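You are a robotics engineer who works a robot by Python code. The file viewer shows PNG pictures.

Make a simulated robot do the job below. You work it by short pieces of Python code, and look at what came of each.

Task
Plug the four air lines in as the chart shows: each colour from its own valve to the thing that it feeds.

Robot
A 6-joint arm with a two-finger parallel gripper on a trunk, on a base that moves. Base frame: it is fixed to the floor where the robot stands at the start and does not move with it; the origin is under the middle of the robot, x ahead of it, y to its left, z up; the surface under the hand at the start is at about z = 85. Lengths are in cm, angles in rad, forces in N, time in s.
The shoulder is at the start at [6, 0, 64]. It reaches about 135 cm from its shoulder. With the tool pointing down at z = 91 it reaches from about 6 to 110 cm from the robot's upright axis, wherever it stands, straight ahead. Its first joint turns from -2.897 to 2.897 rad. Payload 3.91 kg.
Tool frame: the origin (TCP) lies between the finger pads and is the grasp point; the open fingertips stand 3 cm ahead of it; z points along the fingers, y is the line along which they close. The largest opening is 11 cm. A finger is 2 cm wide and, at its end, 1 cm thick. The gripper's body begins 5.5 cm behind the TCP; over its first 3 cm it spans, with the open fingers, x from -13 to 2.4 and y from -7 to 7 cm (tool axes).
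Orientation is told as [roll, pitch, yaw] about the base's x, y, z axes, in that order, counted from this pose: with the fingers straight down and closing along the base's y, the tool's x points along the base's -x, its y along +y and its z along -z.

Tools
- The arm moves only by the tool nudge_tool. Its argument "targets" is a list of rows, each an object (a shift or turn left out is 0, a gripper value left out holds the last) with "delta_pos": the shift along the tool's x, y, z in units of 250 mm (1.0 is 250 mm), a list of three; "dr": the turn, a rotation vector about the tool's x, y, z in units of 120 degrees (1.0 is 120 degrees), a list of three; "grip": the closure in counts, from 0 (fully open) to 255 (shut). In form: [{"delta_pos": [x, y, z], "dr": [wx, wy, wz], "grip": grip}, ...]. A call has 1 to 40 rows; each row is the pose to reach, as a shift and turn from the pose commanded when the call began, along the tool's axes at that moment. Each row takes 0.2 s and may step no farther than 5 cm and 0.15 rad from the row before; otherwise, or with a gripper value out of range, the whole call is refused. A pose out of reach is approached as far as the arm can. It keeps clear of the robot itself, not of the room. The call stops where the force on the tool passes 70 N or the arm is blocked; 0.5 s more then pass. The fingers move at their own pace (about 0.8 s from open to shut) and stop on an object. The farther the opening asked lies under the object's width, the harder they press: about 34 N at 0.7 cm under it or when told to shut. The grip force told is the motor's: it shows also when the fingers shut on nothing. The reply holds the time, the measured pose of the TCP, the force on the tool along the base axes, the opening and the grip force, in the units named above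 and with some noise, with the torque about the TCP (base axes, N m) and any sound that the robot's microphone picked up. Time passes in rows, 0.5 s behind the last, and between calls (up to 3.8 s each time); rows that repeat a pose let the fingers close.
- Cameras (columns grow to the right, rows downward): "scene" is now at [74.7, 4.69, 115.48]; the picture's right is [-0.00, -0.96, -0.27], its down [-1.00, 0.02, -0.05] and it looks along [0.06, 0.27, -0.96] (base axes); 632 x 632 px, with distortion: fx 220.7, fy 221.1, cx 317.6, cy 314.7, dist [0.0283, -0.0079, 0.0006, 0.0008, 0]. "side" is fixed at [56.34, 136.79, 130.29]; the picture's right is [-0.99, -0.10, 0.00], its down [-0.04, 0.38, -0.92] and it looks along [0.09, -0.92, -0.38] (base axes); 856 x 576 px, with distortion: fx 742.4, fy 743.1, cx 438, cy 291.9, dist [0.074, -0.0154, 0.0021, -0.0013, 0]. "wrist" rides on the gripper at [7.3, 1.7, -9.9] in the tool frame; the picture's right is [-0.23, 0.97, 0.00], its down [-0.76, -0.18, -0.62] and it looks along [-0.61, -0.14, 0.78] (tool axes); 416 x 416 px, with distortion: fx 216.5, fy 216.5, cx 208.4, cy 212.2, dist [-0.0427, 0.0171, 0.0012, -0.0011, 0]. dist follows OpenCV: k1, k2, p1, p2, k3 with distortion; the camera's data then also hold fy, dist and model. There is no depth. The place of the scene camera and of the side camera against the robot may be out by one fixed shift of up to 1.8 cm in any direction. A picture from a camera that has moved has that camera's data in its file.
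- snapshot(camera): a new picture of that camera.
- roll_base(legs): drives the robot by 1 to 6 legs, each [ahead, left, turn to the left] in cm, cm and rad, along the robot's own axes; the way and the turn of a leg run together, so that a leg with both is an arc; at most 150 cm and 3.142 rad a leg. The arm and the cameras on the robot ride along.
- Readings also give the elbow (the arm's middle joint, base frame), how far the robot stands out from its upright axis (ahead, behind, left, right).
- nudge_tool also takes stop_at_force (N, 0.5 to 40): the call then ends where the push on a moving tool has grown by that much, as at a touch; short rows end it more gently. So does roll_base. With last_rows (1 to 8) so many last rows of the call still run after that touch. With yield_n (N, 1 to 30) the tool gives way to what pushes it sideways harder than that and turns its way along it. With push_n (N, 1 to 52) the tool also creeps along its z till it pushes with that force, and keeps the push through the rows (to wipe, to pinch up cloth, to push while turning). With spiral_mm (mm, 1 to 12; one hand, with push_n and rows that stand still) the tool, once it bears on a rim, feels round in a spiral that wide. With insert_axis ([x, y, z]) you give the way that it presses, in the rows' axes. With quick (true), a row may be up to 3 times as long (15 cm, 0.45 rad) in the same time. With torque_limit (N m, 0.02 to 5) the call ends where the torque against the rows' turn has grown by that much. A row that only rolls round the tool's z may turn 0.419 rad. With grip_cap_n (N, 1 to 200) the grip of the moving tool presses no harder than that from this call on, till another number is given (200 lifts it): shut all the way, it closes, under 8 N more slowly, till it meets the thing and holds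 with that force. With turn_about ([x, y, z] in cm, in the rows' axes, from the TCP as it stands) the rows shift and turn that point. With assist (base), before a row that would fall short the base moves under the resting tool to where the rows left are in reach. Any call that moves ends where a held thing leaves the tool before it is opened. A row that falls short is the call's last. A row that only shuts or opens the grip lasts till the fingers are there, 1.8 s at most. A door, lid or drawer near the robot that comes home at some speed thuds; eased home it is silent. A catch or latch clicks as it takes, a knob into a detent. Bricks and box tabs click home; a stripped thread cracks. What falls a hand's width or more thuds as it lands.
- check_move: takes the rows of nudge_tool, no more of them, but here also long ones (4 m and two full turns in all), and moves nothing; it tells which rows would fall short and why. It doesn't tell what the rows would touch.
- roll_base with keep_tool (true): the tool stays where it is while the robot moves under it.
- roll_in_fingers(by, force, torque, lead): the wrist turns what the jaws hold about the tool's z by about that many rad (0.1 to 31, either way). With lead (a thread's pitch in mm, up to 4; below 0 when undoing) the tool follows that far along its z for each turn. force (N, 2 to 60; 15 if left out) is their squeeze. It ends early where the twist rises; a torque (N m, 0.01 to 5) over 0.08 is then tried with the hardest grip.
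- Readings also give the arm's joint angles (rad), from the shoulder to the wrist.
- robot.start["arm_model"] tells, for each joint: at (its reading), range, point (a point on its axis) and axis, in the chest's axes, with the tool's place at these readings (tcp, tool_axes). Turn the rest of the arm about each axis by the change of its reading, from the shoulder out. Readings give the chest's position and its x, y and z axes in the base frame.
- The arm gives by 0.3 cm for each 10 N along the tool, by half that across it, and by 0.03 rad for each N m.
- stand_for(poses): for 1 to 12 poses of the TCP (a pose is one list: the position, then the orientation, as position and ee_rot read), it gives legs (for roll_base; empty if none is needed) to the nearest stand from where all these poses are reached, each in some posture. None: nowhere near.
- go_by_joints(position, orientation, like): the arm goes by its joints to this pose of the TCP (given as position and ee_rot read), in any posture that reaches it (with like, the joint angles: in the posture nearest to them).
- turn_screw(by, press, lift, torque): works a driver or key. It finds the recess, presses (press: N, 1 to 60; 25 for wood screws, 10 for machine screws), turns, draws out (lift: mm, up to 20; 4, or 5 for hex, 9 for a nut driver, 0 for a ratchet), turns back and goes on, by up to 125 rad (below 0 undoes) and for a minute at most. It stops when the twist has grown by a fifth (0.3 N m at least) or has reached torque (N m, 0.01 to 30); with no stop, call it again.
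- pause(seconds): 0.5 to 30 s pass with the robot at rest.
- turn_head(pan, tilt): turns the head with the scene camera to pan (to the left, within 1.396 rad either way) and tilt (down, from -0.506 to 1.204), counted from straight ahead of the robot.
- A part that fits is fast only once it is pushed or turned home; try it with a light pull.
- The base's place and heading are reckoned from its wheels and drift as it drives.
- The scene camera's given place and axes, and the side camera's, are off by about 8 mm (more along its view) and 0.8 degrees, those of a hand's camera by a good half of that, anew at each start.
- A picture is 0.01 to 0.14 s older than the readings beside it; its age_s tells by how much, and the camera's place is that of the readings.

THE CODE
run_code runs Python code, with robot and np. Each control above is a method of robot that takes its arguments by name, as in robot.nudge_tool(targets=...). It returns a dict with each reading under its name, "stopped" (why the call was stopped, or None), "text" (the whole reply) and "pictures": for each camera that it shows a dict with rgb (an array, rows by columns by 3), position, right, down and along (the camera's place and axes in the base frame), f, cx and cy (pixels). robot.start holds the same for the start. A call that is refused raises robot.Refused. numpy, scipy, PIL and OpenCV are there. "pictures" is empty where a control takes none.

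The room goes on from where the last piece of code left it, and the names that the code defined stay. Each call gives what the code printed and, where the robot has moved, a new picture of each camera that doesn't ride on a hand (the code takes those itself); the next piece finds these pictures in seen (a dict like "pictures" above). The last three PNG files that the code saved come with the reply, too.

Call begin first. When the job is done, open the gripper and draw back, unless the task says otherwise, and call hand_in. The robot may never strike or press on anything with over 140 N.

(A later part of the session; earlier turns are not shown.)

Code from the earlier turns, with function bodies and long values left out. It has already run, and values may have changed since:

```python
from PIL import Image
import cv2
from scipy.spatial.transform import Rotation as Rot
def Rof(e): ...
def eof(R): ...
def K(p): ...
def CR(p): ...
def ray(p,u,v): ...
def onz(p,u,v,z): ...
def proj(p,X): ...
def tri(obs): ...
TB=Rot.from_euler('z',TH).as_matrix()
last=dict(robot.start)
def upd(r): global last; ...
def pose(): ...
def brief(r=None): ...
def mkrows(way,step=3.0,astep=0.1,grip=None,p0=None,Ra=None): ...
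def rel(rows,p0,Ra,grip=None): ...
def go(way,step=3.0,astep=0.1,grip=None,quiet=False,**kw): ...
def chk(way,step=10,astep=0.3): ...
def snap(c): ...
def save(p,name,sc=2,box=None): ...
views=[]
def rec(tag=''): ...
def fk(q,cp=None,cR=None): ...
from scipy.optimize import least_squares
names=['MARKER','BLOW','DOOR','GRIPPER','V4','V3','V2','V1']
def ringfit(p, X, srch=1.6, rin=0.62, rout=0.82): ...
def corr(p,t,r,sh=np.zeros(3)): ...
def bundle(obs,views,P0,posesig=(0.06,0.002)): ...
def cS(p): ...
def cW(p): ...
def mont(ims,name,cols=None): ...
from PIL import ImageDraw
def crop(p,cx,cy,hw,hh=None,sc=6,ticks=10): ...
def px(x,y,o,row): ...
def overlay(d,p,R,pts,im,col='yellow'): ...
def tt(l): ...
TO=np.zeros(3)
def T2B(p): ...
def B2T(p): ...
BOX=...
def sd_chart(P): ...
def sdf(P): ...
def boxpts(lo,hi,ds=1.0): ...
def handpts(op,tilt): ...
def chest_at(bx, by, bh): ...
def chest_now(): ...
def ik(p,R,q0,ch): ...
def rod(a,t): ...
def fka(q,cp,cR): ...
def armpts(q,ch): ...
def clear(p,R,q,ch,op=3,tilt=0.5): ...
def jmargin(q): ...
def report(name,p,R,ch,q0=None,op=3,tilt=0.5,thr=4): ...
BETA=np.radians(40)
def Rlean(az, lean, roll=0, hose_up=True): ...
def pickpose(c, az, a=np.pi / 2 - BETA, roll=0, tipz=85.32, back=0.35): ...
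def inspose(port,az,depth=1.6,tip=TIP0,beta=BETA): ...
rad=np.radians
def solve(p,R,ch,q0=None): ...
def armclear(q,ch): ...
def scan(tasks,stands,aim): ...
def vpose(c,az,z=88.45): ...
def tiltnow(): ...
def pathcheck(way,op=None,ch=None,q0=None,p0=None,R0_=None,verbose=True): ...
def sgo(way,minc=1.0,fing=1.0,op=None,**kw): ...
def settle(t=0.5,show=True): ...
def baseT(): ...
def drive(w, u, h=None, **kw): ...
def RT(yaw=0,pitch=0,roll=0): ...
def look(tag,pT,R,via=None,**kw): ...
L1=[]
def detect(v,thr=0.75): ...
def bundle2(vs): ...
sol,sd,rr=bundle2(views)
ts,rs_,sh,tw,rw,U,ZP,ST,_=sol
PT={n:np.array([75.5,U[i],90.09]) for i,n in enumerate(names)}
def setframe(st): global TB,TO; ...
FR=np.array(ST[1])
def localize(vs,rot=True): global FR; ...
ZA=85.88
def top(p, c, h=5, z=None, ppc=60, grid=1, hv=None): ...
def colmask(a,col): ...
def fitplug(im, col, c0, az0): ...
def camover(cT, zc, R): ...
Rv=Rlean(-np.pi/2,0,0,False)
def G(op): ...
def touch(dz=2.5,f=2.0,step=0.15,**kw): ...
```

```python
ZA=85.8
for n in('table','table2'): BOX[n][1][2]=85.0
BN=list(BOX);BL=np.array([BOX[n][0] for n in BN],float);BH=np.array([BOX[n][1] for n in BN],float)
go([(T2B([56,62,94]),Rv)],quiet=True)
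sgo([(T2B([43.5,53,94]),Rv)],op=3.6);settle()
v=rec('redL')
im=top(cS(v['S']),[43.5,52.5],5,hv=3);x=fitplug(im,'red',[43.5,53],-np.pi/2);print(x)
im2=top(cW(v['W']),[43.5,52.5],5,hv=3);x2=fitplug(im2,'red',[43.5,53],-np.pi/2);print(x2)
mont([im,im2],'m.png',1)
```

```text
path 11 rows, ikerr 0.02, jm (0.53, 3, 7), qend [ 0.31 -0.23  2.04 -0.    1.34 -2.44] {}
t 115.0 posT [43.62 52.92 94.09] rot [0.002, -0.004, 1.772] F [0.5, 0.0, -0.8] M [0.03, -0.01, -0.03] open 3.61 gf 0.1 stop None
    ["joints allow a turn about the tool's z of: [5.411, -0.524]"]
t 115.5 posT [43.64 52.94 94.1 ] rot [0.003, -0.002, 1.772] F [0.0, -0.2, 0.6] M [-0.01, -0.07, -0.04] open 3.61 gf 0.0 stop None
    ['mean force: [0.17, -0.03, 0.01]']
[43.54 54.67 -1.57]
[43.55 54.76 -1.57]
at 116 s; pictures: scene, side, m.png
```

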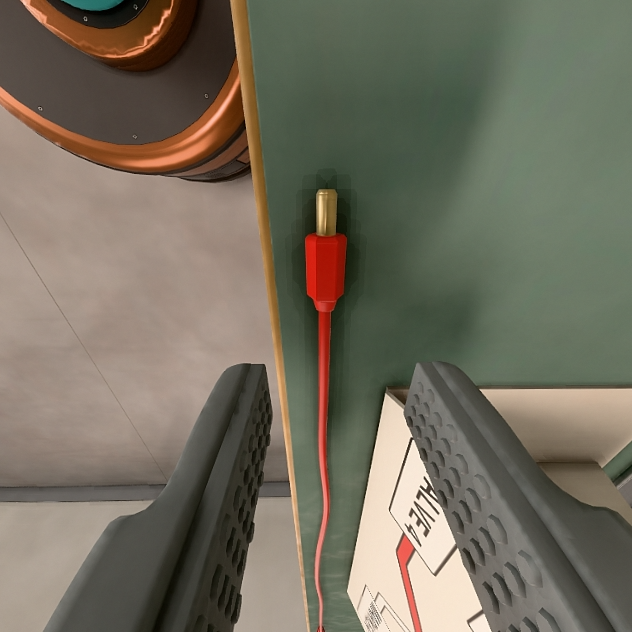

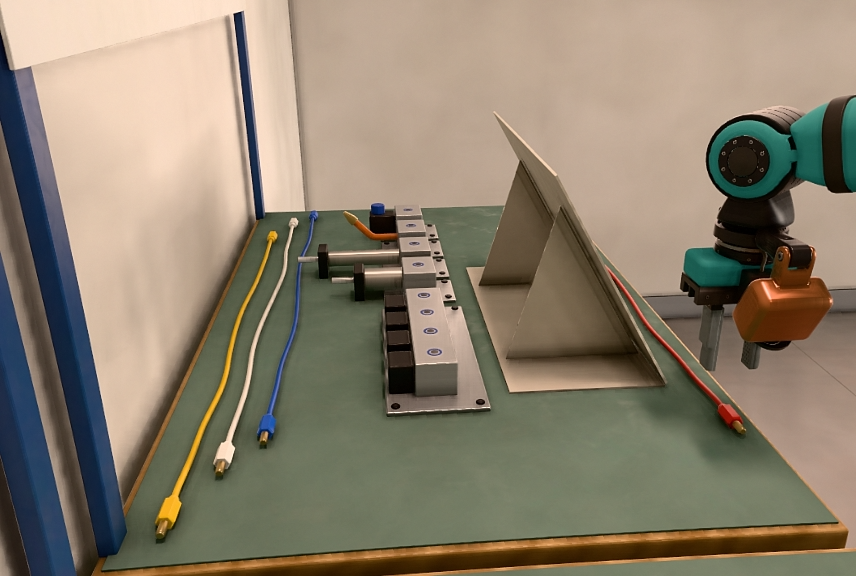

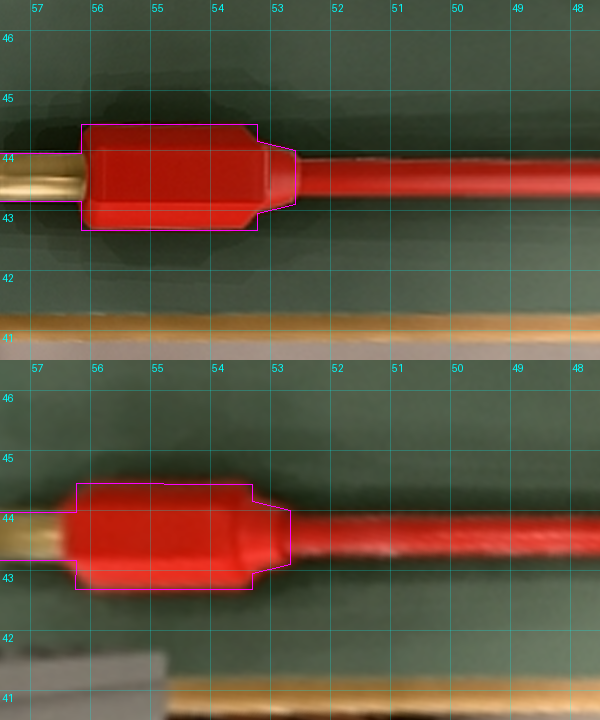

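```python
def pickpose(c,az,a=np.pi/2-BETA,roll=0,tipz=85.1,back=0.3):
    R=Rlean(az,a,roll,False);d=np.array([np.cos(az),np.sin(az),0])
    c1=T2B(np.array([c[0],c[1],tipz])+back*d)
    p=c1-R@np.array([1,0,3.])
    if roll: p=p+R[:,1]*((T2B([c[0],c[1],ZA])-p)@R[:,1])
    return p,R
UP=np.array([0,0,1.])
pp,Rp=pickpose((43.55,54.7),-np.pi/2)
pathcheck([(T2B([42,56,97]),Rv),(pp+5*UP,Rp),(pp,Rp)],op=3.6)
sgo([(T2B([42,56,97]),Rv),(pp+4*UP,Rp)],op=3.6);settle()
v=rec('redL2');save(v['W'],'w.png',2)
```

```text
path 23 rows, ikerr 0.02, jm (0.07, 5, 18), qend [ 0.49  0.05  2.01  0.41  1.85 -2.67] {'finger': (0.1, 'table', 22), 'carrier': (2.7, 'chart', 22), 'body': (0.4, 'chart', 22), 'wcam': (1.7, 'table', 22)}
path 19 rows, ikerr 0.01, jm (0.09, 5, 18), qend [ 0.49  0.03  1.96  0.42  1.92 -2.63] {'body': (2.4, 'chart', 18)}
t 118.6 posT [43.33 53.07 92.04] rot [-0.001, -0.816, 1.772] F [0.0, -0.4, 0.1] M [-0.01, 0.01, 0.01] open 3.61 gf 0.1 stop None
    ["out of reach, approached as far as the arm can: row 11 (row 11: the arm would meet the robot's body; short by 0.4 cm and 0.052 rad)", "joints allow a turn about the tool's z of: [5.236, 0.0]"]
t 119.1 posT [43.33 53.07 92.04] rot [-0.003, -0.815, 1.771] F [-0.4, -0.4, 0.2] M [0.05, 0.01, -0.02] open 3.61 gf 0.0 stop None
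    ['mean force: [0.13, 0.14, -0.12]']
at 119 s; pictures: scene, side, w.png
```

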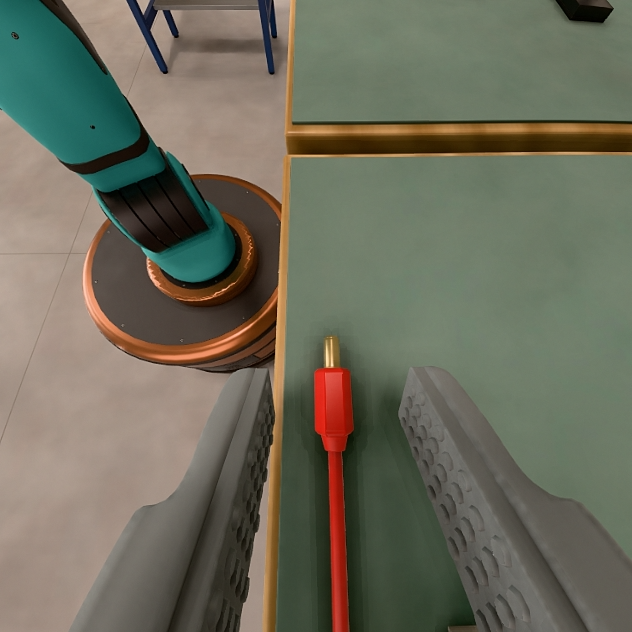

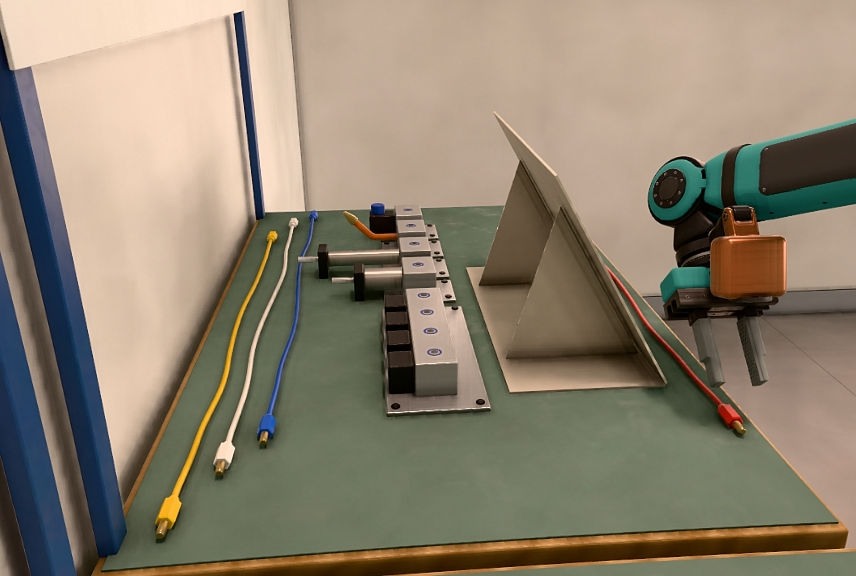

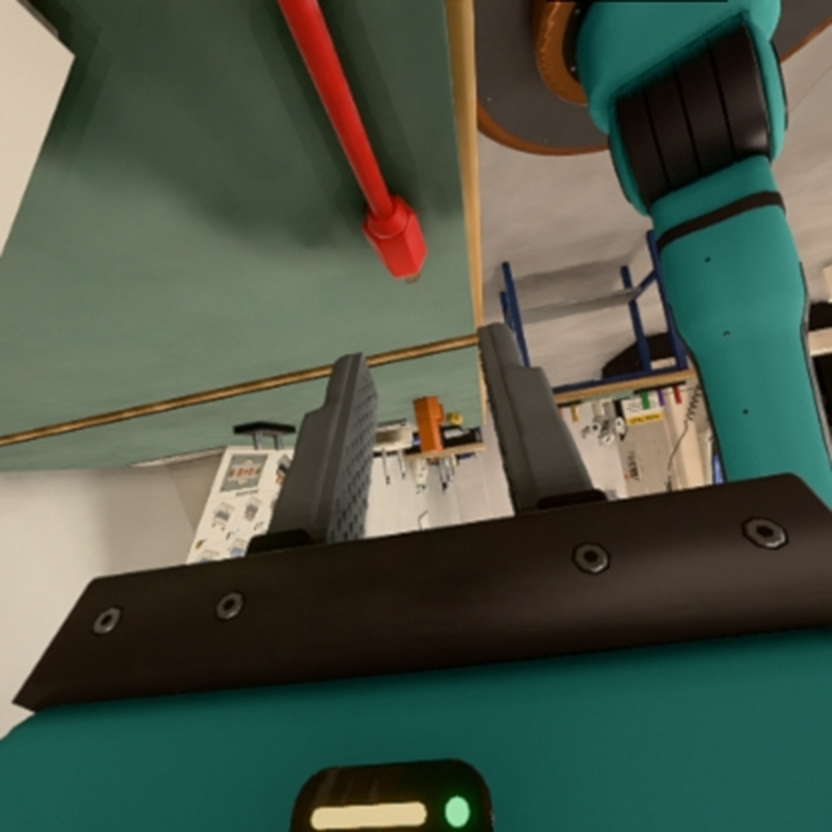

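```python
print(last['head pan, tilt'],last['joint angles'])
def chk(way,step=5,astep=0.15):
    p0,Ra=pose();rows=mkrows(way,step,astep)
    if len(rows)>40: rows=mkrows(way,step*2,astep*2)
    r=robot.check_move(targets=rel(rows,p0,Ra)); return r['text']
def sgo(way,minc=1.0,fing=1.0,op=None,**kw):
    worst,jm,em,q=pathcheck(way,op)
    bad=[(n,v) for n,v in worst.items() if v[0]<(fing if n=='finger' else minc)]
    t=chk(way)
    if bad or jm[0]<0.02 or em>0.3 or 'every row is in reach' not in t: raise RuntimeError(f'unsafe {bad} {jm} {em} {t}')
    return go(way,**kw)
def fine(p,R,n=2,tol=0.06,**kw):
    for i in range(n):
        settle(show=False);pm,Rm=pose()
        if np.linalg.norm(pm-p)<tol and np.linalg.norm(Rot.from_matrix(Rm.T@R).as_rotvec())<0.006: break
        go([(p,R)],quiet=True,**kw)
def grip(g,n=2,**kw):
    r=upd(robot.nudge_tool(targets=[{'grip':int(g)}]*n,**kw));brief();return r
sgo([(T2B([43.55,54.7,94]),Rv)],op=3.6)
go([(T2B([43.55,54.7,89.5]),Rv)]);fine(T2B([43.55,54.7,89.5]),Rv)
go([(T2B([43.55,54.7,88.2]),Rv)],step=0.4,stop_at_force=4)
grip(255,grip_cap_n=15)
save(snap('wrist'),'w.png',2)
```

```text
[0.0, 0.499] [0.485, 0.0, 0.0, 1.969, 0.396, 1.887, -2.632]
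path 14 rows, ikerr 0.00, jm (0.16, 5, 0), qend [ 0.28 -0.26  2.06 -0.    1.34 -2.41] {'body': (3.1, 'chart', 0)}
t 121.6 posT [43.51 54.7  93.94] rot [0.004, 0.004, 1.769] F [-0.8, -0.2, -0.3] M [-0.04, 0.03, 0.03] open 3.61 gf 0.1 stop None
    ["joints allow a turn about the tool's z of: [5.411, -0.524]"]
t 122.4 posT [43.7  54.76 89.49] rot [-0.004, -0.001, 1.77] F [0.3, 0.0, -0.4] M [0.0, 0.03, 0.02] open 3.61 gf 0.3 stop None
    ["joints allow a turn about the tool's z of: [5.411, -0.524]"]
t 126.6 posT [43.31 54.56 88.09] rot [0.004, -0.005, 1.781] F [0.3, 0.3, 0.9] M [0.02, 0.01, 0.02] open 3.61 gf 0.1 stop None
    ["joints allow a turn about the tool's z of: [5.411, -0.524]"]
t 128.9 posT [43.31 54.58 88.09] rot [0.001, -0.005, 1.779] F [-0.1, 0.2, -0.3] M [0.0, 0.03, -0.01] open 1.61 gf 12.8 stop None
    ['mean force: [0.16, -0.21, 0.1]', "joints allow a turn about the tool's z of: [5.411, -0.524]"]
at 129 s; pictures: scene, side, w.png
```

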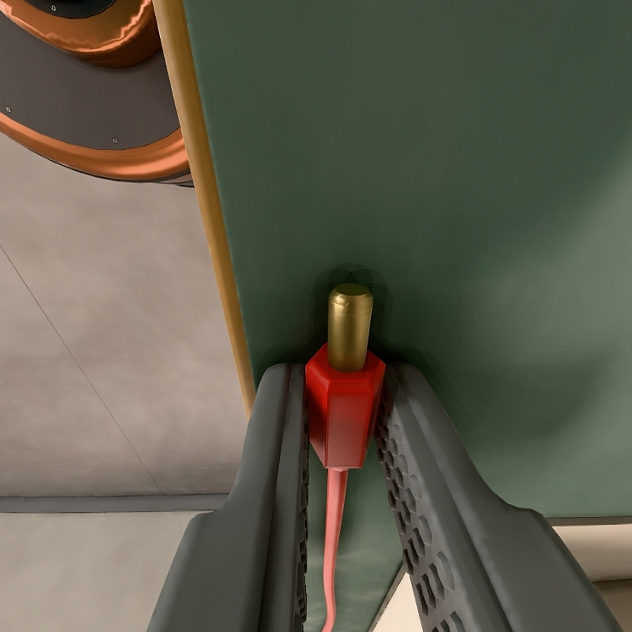

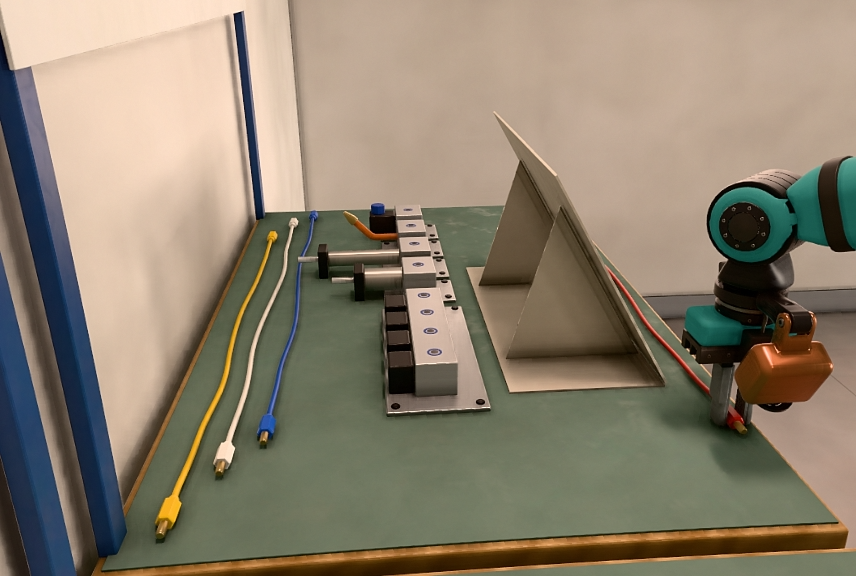

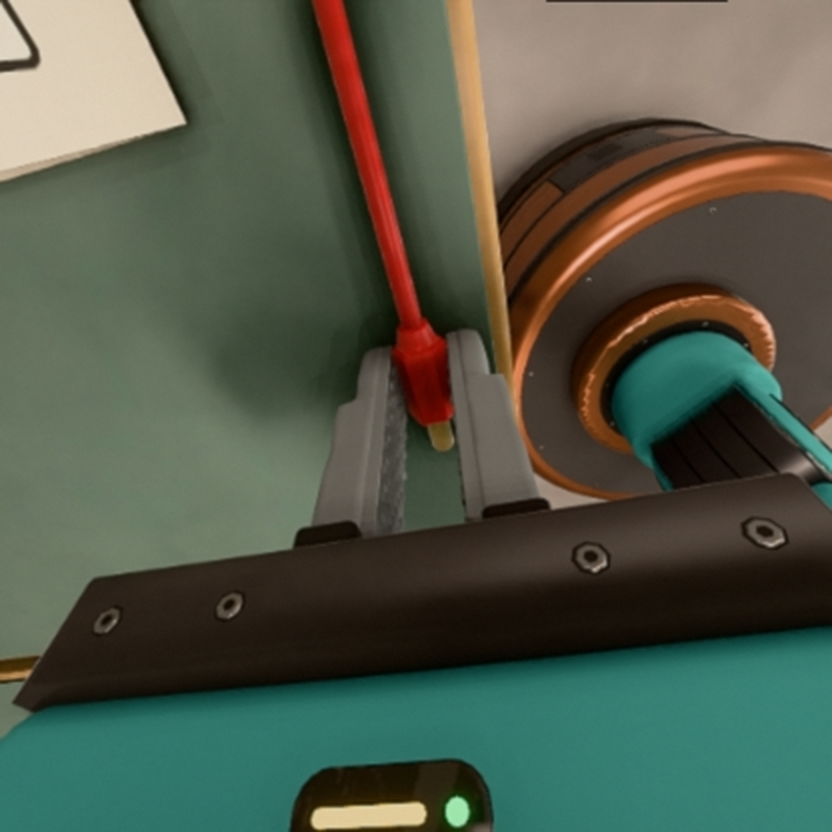

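```python
CMD=None
def cmdpose():
    return pose() if CMD is None else CMD
def go(way,step=3.0,astep=0.1,grip=None,quiet=False,meas=False,**kw):
    # meas: shift by (target - measured); else from the tracked commanded pose
    global CMD
    p0,Ra=pose() if meas else cmdpose()
    rows=mkrows(way,step,astep,p0=p0,Ra=Ra)
    while rows:
        ch,rows=rows[:40],rows[40:]
        pc,Rc=cmdpose()
        r=upd(robot.nudge_tool(targets=rel(ch,p0,Ra,grip),**kw))
        pm,Rm=pose()
        pe=pc+Rc@(Ra.T@(ch[-1][0]-p0));Re=Rc@(Ra.T@ch[-1][1])
        if r['stopped'] or 'out of reach' in r['text'] or any(k_ in kw for k_ in('push_n','yield_n')) or np.linalg.norm(pe-pm)>1.2:
            CMD=None;break
        al=0.25 if np.linalg.norm(last['ft_force'])<3 else 0.0
        CMD=(pe+al*(pm-pe),Re@Rot.from_rotvec(al*Rot.from_matrix(Re.T@Rm).as_rotvec()).as_matrix())
        p0,Ra=ch[-1]
    if not quiet or r['stopped']: brief(r)
    return r
def brief(r=None):
    r=r or last
    print('t',r.get('t'),'posT',B2T(r['position']),'rot',r['ee_rot'],'F',r.get('mean force',r['ft_force']),'M',r['ft_torque'],'open',r['opening'],'gf',r['grasp_force'])
    ex=[l for l in r['text'].split('\n') if not any(l.startswith(k) for k in ('t:','position','ee_rot','ft_','opening','grasp_force','joint angles','elbow','robot x','stands out','chest','head pan','mean force','joints allow'))]
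    if ex: print('   ',ex)
def fine(p,R,n=2,tol=0.07,**kw):
    for i in range(n):
        settle(show=False);pm,Rm=pose()
        if np.linalg.norm(pm-p)<tol and np.linalg.norm(Rot.from_matrix(Rm.T@R).as_rotvec())<0.008: break
        go([(p,R)],quiet=True,meas=True,**kw)
go([(T2B([43.6,56,92]),Rv),(T2B([44.5,60,100]),Rv)],step=1.5);settle(1)
save(snap('wrist'),'w.png',2)
```

```text
t 131.2 posT [ 44.79  60.3  100.01] rot [0.004, 0.003, 1.772] F [-0.4, -0.2, 0.6] M [0.05, 0.01, -0.02] open 1.61 gf 12.6
t 132.2 posT [44.78 60.28 99.99] rot [0.004, 0.001, 1.77] F [0.01, -0.24, -0.28] M [0.07, 0.02, 0.02] open 1.61 gf 12.6
at 132 s; pictures: scene, side, w.png
```

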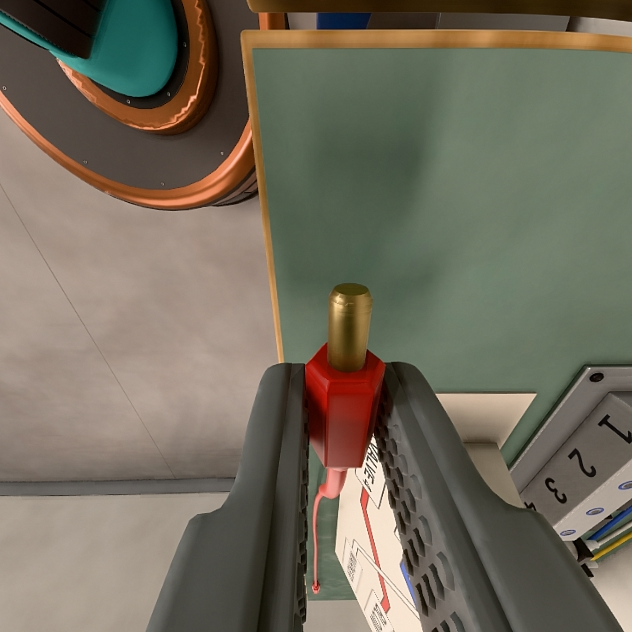

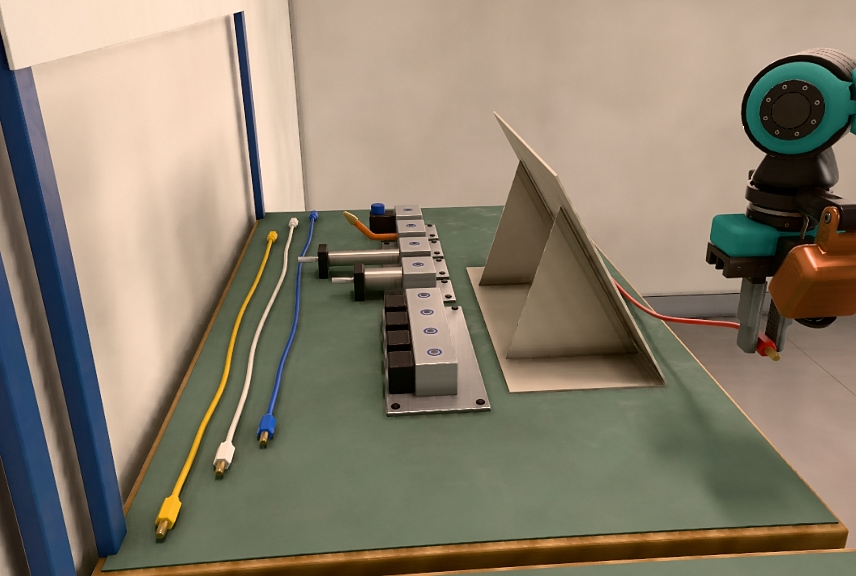

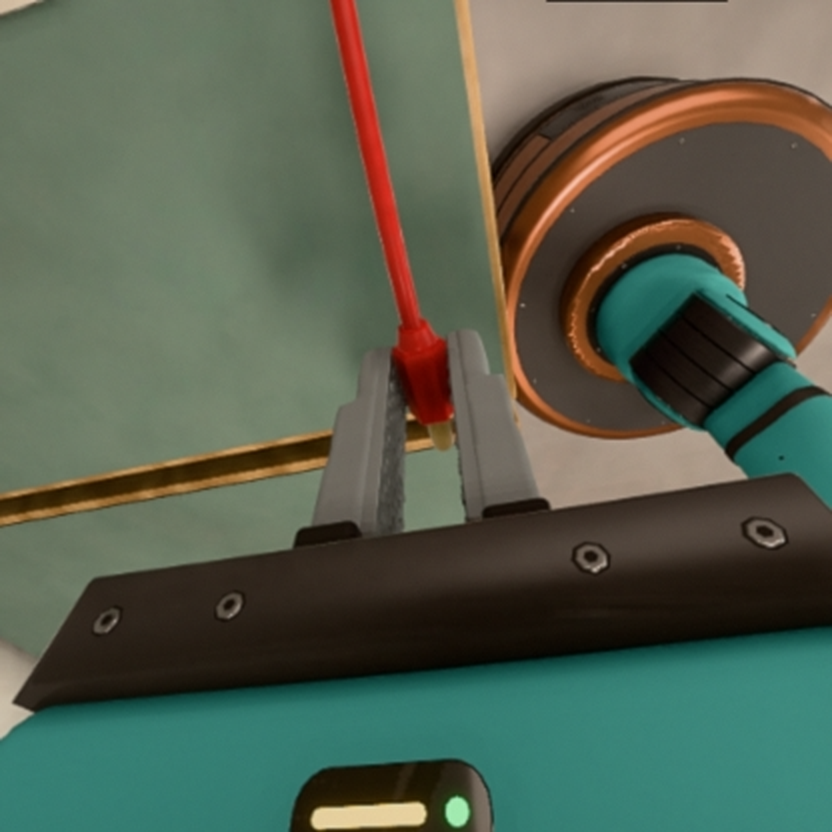

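```python
go([(T2B([45.3,62,92]),Rv),(T2B([45.5,62.5,89]),Rv)],step=1.5)
go([(T2B([45.5,62.5,88.2]),Rv)],step=0.4,stop_at_force=3)
grip(G(3.6),grip_cap_n=200)
go([(T2B([45.5,61,95]),Rv)]);settle()
v=rec('redL3')
im=top(cS(v['S']),[45.5,62],5,hv=3);x=fitplug(im,'red',[45.5,62.5],-np.pi/2);print(x);im.save('m.png')
def selfd(q,ch,tilt=0.5):
    t,R,P,A=fka(q,*ch);out={}
    a,b=P[4],P[5];e=b-a
    for n,Q,r in handpts(3,tilt):
        if n in('head','hbr','wcam'):
            Q=t+Q@R.T;s=np.clip((Q-a)@e/(e@e),0,1);out[n]=round(float(np.linalg.norm(Q-a-s[:,None]*e,axis=1).min()-r-4.8),1)
    return out
print('at limit',selfd([0.485,0,0,1.969,0.396,1.887,-2.632],chest_now()))
pp,Rp=pickpose(x[:2],x[2])
for st in[(9,90),(11,103),(5,80),(3,70)]:
    ch=chest_at(*st,-0.55);q,e=solve(pp,Rp,ch);q2,e=solve(pp+4*UP,Rp,ch);print(st,q,selfd(q,ch),selfd(q2,ch),{k:v for k,v in clear(pp,Rp,q,ch,3.6).items() if v[0]<4})
```

```text
t 134.4 posT [45.55 62.61 88.91] rot [0.004, 0.003, 1.772] F [-0.2, -0.8, 0.1] M [0.0, 0.03, 0.02] open 1.61 gf 13.2
t 135.2 posT [45.72 62.63 88.3 ] rot [0.004, 0.003, 1.77] F [0.2, 0.0, -0.1] M [-0.01, 0.02, 0.03] open 1.61 gf 13.5
t 135.9 posT [45.56 62.54 88.26] rot [-0.004, 0.004, 1.768] F [0.05, -0.22, -0.22] M [0.01, 0.02, 0.04] open 3.54 gf 0.2
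t 137.0 posT [45.56 60.92 95.02] rot [-0.006, 0.004, 1.768] F [0.3, 0.1, -0.5] M [0.01, -0.02, -0.03] open 3.54 gf 0.1
t 137.5 posT [45.56 60.92 94.99] rot [-0.004, 0.004, 1.768] F [-0.09, -0.44, 0.38] M [0.0, 0.02, 0.0] open 3.54 gf 0.1
[45.71 62.76 -1.6 ]
at limit {'wcam': 5.0, 'head': 0.9, 'hbr': -0.6}
(9, 90) [ 0.38 -0.04  0.    2.12  0.51  1.79 -2.55] {'wcam': 5.0, 'head': 2.2, 'hbr': 0.2} {'wcam': 5.0, 'head': 1.5, 'hbr': -0.0} {'finger': (0.1, 'table'), 'carrier': (3.6, 'table'), 'body': (3.9, 'chart'), 'wcam': (1.7, 'table'), 'flange': (3.9, 'chart'), 'wrist': (3.3, 'chart')}
(11, 103) [ 0.53  0.12  0.    1.94  0.41  1.86 -2.66] {'wcam': 5.0, 'head': 1.2, 'hbr': -0.6} {'wcam': 5.0, 'head': 0.4, 'hbr': -0.9} {'finger': (0.1, 'table'), 'carrier': (3.6, 'table'), 'body': (3.9, 'chart'), 'wcam': (1.7, 'table'), 'flange': (3.9, 'chart'), 'wrist': (3.3, 'chart')}
(5, 80) [ 0.19 -0.12  0.    2.2   0.63  1.69 -2.4 ] {'wcam': 5.0, 'head': 3.4, 'hbr': 1.1} {'wcam': 5.0, 'head': 2.9, 'hbr': 1.0} {'finger': (0.1, 'table'), 'carrier': (3.6, 'table'), 'body': (3.9, 'chart'), 'wcam': (1.7, 'table'), 'flange': (3.9, 'chart'), 'wrist': (3.3, 'chart')}
(3, 70) [-0.02 -0.2   0.    2.27  0.74  1.59 -2.26] {'wcam': 5.0, 'head': 4.8, 'hbr': 1.9} {'wcam': 5.0, 'head': 4.5, 'hbr': 1.8} {'finger': (0.1, 'table'), 'carrier': (3.6, 'table'), 'body': (3.9, 'chart'), 'wcam': (1.7, 'table'), 'flange': (3.9, 'chart'), 'wrist': (3.3, 'chart')}
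at 138 s; pictures: scene, side, m.png
```

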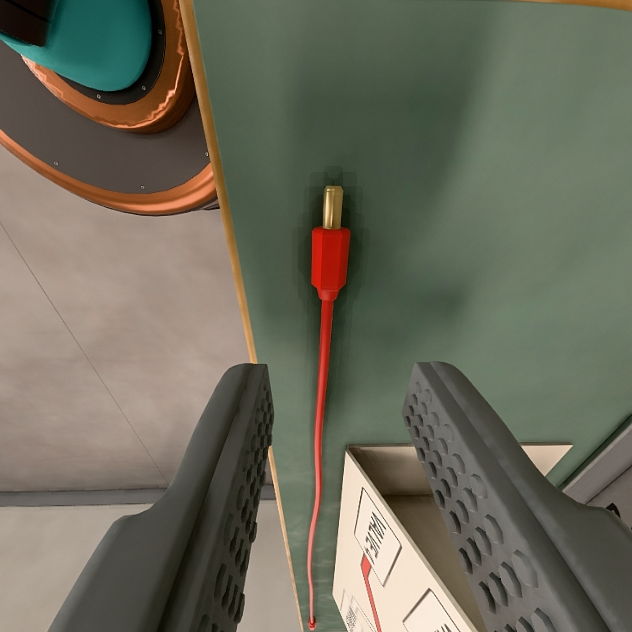

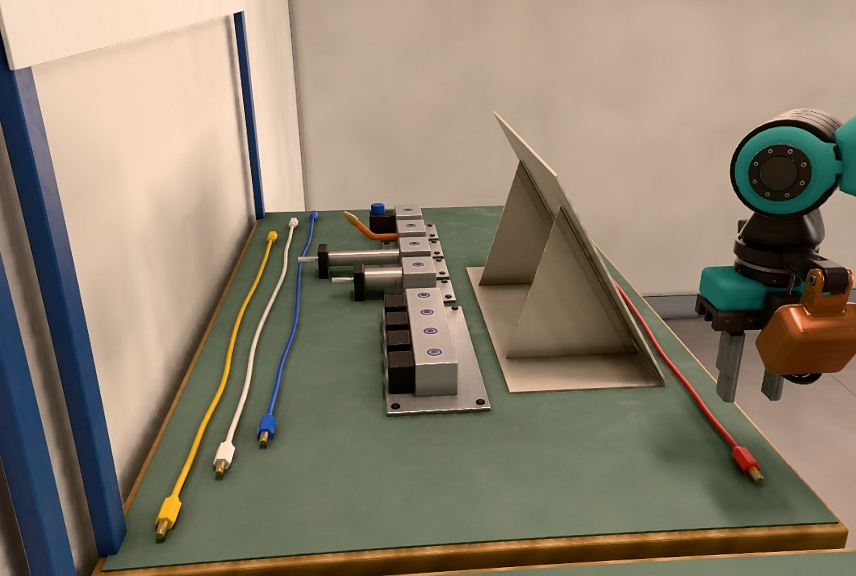

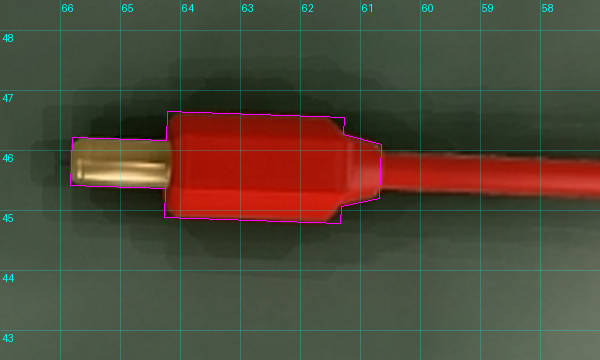

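```python
sgo([(pp+6*UP+TB@[0,1.0,0],Rlean(x[2],rad(25),0,False)),(pp+2.2*UP,Rp)],op=3.6);fine(pp+2.2*UP,Rp)
print(chk([(pp-0.8*UP,Rp)]))
go([(pp+0.5*UP,Rp)],step=0.6)
go([(pp-0.8*UP,Rp)],step=0.12,stop_at_force=2.5);settle(1)
p,R=pose();print('lowest corner z',(p+R@[1,0,3])[2],'vs planned',p-pp)
```

```text
path 16 rows, ikerr 0.00, jm (0.18, 5, 15), qend [ 0.39 -0.06  2.09  0.51  1.83 -2.54] {'finger': (2.3, 'table', 15), 'wcam': (3.9, 'table', 15)}
t 139.9 posT [45.69 60.79 89.88] rot [-0.003, -0.877, 1.732] F [-0.7, -0.8, 0.6] M [0.0, 0.04, 0.0] open 3.54 gf 0.0
every row is in reach
t 142.8 posT [45.76 60.77 88.41] rot [-0.004, -0.869, 1.743] F [0.1, 0.2, 0.1] M [0.0, -0.02, 0.0] open 3.54 gf 0.1
t 144.9 posT [45.62 60.86 87.58] rot [0.003, -0.87, 1.738] F [-0.8, 0.8, 0.4] M [0.02, 0.01, 0.02] open 3.51 gf 0.0
    ["stopped in row 8: the force on the tool changed by as much as was asked; the commanded pose now lies on the row's line, as far along as the tool got"]
t 145.9 posT [45.65 60.87 87.58] rot [0.001, -0.87, 1.738] F [-0.05, -0.19, 0.32] M [0.0, 0.01, -0.04] open 3.53 gf 0.0
lowest corner z 84.88119238849423 vs planned [-0.01  0.06 -0.21]
at 146 s; pictures: scene, side
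```

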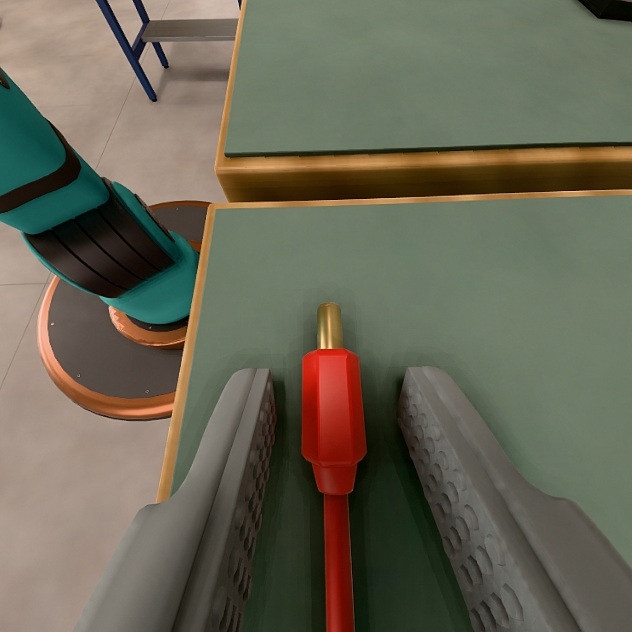

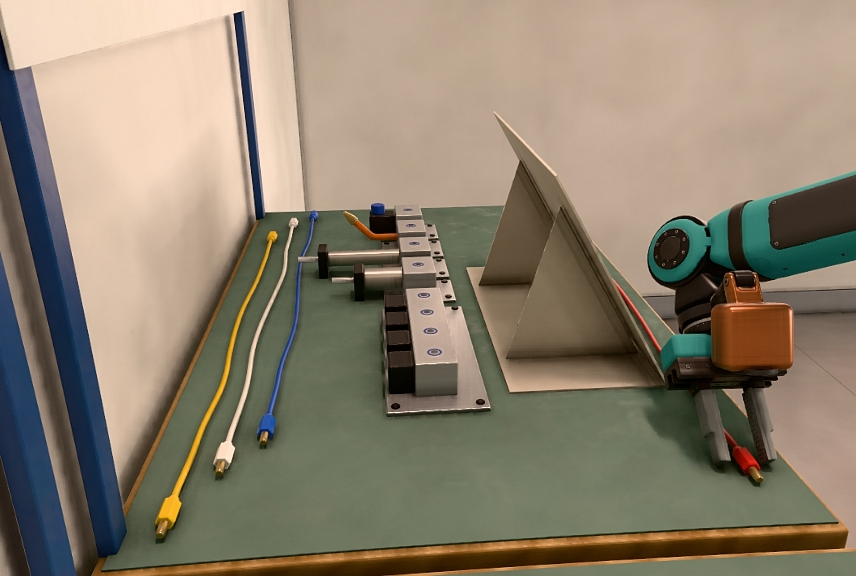

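```python
go([(p+0.1*UP,R)],meas=True)
grip(255,grip_cap_n=200)
settle(0.5)
pg,Rg=pose();g0=rec('grasp0')
go([(pg+2*UP,Rg)],step=0.7);settle(0.5)
g1=rec('grasp1')
def plugmodel(tip,s,nrm):
    # wire model: list of polylines; s = direction toward the tip; nrm = flat normal (closing axis)
    s=s/np.linalg.norm(s);n=nrm-s*(nrm@s);n/=np.linalg.norm(n);b=np.cross(s,n)
    def circ(t,r,k=24,ph=0): 
        a=np.linspace(0,2*np.pi,k+1)+ph;return tip-s*t+r*(np.outer(np.cos(a),n)+np.outer(np.sin(a),b))
    L=[circ(0,0.3),circ(0.15,0.4),circ(1.6,0.4),circ(1.72,0.92,6,np.pi/6),circ(4.45,0.92,6,np.pi/6),circ(5.15,0.43),np.array([tip+0.0*s,tip-9*s])]
    return L
def drawplug(im,p,tip,s,nrm,col='cyan'):
    x0,y0,sc=im.info['o'];d=ImageDraw.Draw(im)
    for l in plugmodel(tip,s,nrm):
        uv=(proj(p,l)-[x0,y0]+.5)*sc;d.line([tuple(a) for a in uv],fill=col)
dv=np.array([np.cos(x[2]),np.sin(x[2]),0])
TIP=Rg.T@(T2B(np.array([x[0],x[1],ZA])-3.05*dv)-pg);SD=Rg.T@(TB@-dv);TIP[1]=0;SD[1]=0;print(TIP,SD)
def showhand(v,name='m.png',extra=None):
    p,R=v['pos'],Rof(v['rot']);ims=[]
    for c,f,hw,sc in(('S',cS,110,4),('W',cW,55,8)):
        cam=f(v[c]);u=proj(cam,p+R@(TIP-2.2*SD))[0];im=crop(cam,u[0],u[1],hw,sc=sc,ticks=20)
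        drawplug(im,cam,p+R@TIP,R@SD,R[:,1]);ims.append(im)
    mont(ims,name)
showhand(g1)
```

```text
t 146.6 posT [45.62 60.73 87.9 ] rot [0.001, -0.87, 1.738] F [0.1, -0.2, -0.1] M [0.02, -0.02, 0.03] open 3.53 gf 0.1
t 147.3 posT [45.6  60.75 87.9 ] rot [0.003, -0.87, 1.738] F [0.21, -0.22, 0.07] M [-0.02, 0.0, 0.01] open 1.57 gf 34.2
t 147.8 posT [45.6  60.74 87.89] rot [0.003, -0.87, 1.738] F [0.0, 0.37, -0.01] M [-0.03, 0.0, 0.0] open 1.57 gf 34.1
t 149.2 posT [45.64 60.55 90.02] rot [0.003, -0.87, 1.738] F [0.9, 0.4, -0.1] M [0.01, 0.0, 0.01] open 0.0 gf 24.7
t 149.7 posT [45.64 60.54 90.02] rot [0.003, -0.87, 1.738] F [-0.38, -0.27, -0.31] M [0.01, 0.01, 0.0] open 0.0 gf 25.3
[-1.67  0.    5.22] [-0.64  0.    0.76]
at 150 s; pictures: scene, side, m.png
```

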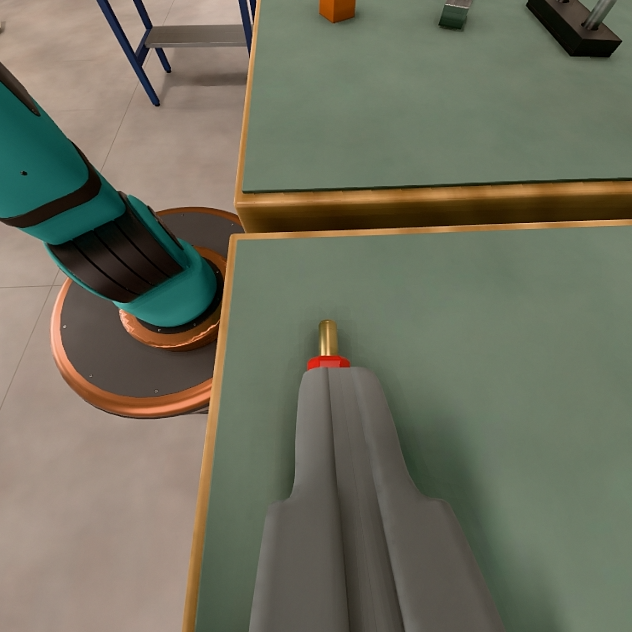

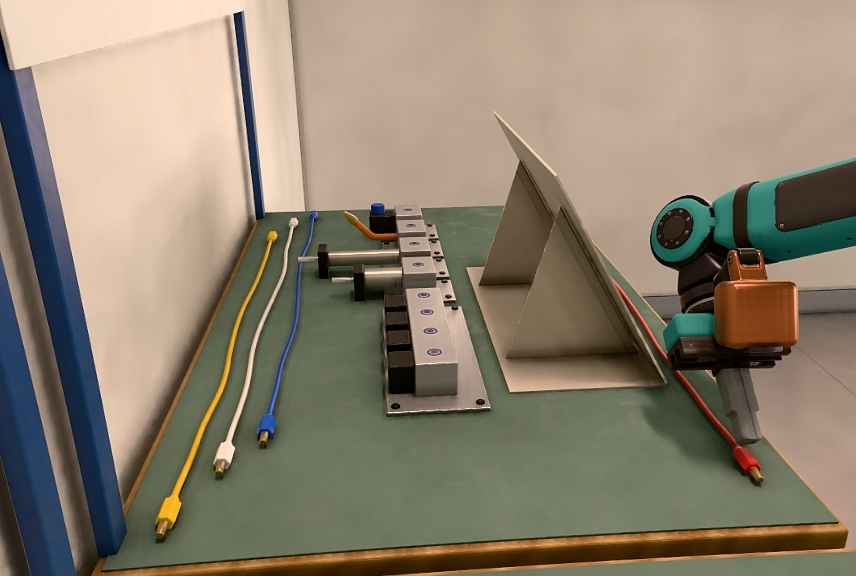

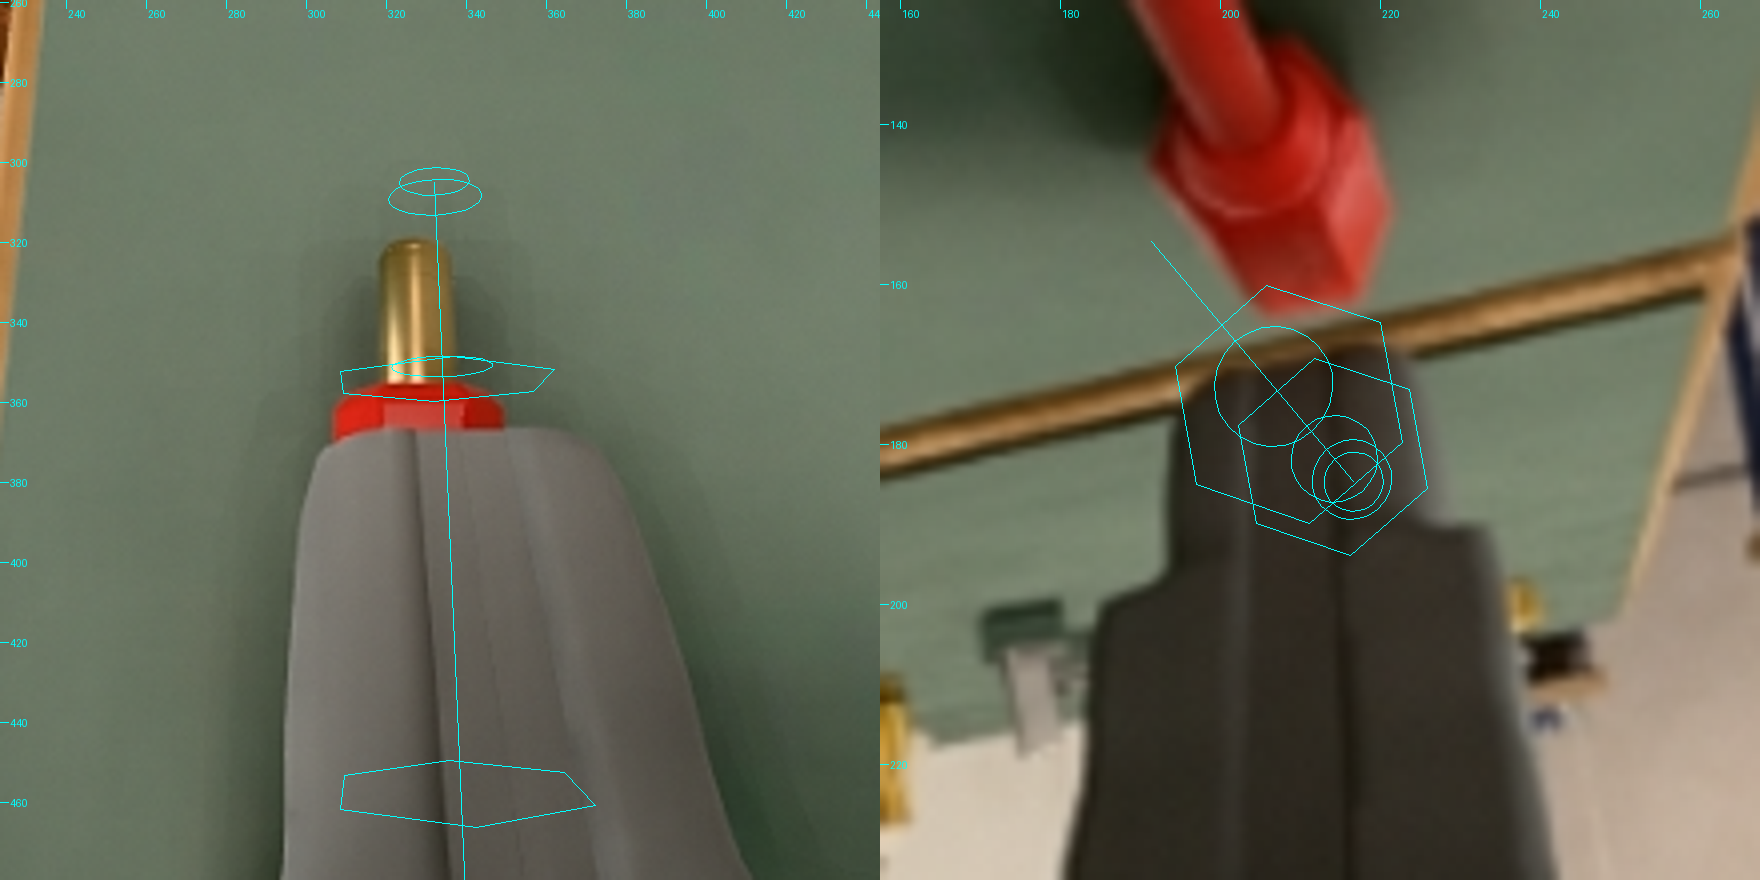

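```python
TIPs,SDs=TIP.copy(),SD.copy()
ims=[crop(g0['S'],335,410,120,sc=4,ticks=20),crop(g0['W'],208,180,60,sc=8,ticks=20)]
p,R=g0['pos'],Rof(g0['rot'])
for im,cam in zip(ims,(cS(g0['S']),cW(g0['W']))):
    x0,y0,sc=im.info['o'];d=ImageDraw.Draw(im)
    for sy in(-1,1):
        uv=(proj(cam,p+np.array([[1,sy*.785,0],[1,sy*.785,3],[-1,sy*.785,3],[-1,sy*.785,0]])@R.T)-[x0,y0]+.5)*sc;d.line([tuple(a) for a in uv],fill='yellow')
mont(ims,'m.png')
# pad outline from the wide-open view, rectified on the pad plane
v=L1[3];cam=cS(v['S']);p,R=v['pos'],Rof(v['rot']);out=[]
for cam in(cS(v['S']),cW(v['W'])):
  for sy in(-1,1):
    gx,gz=np.meshgrid(np.linspace(-2,2,320),np.linspace(-1,4,400))
    uv=proj(cam,p+np.stack([gx,np.full_like(gx,sy*5.5),gz],-1).reshape(-1,3)@R.T).reshape(400,320,2).astype(np.float32)
    im=Image.fromarray(cv2.remap(cam['rgb'],uv[...,0],uv[...,1],cv2.INTER_CUBIC));d=ImageDraw.Draw(im);d.line([(80,0),(80,320),(240,320),(240,0)],fill='yellow');out.append(im)
mont(out,'m2.png')
```

```text
at 150 s; pictures: m.png, m2.png
```

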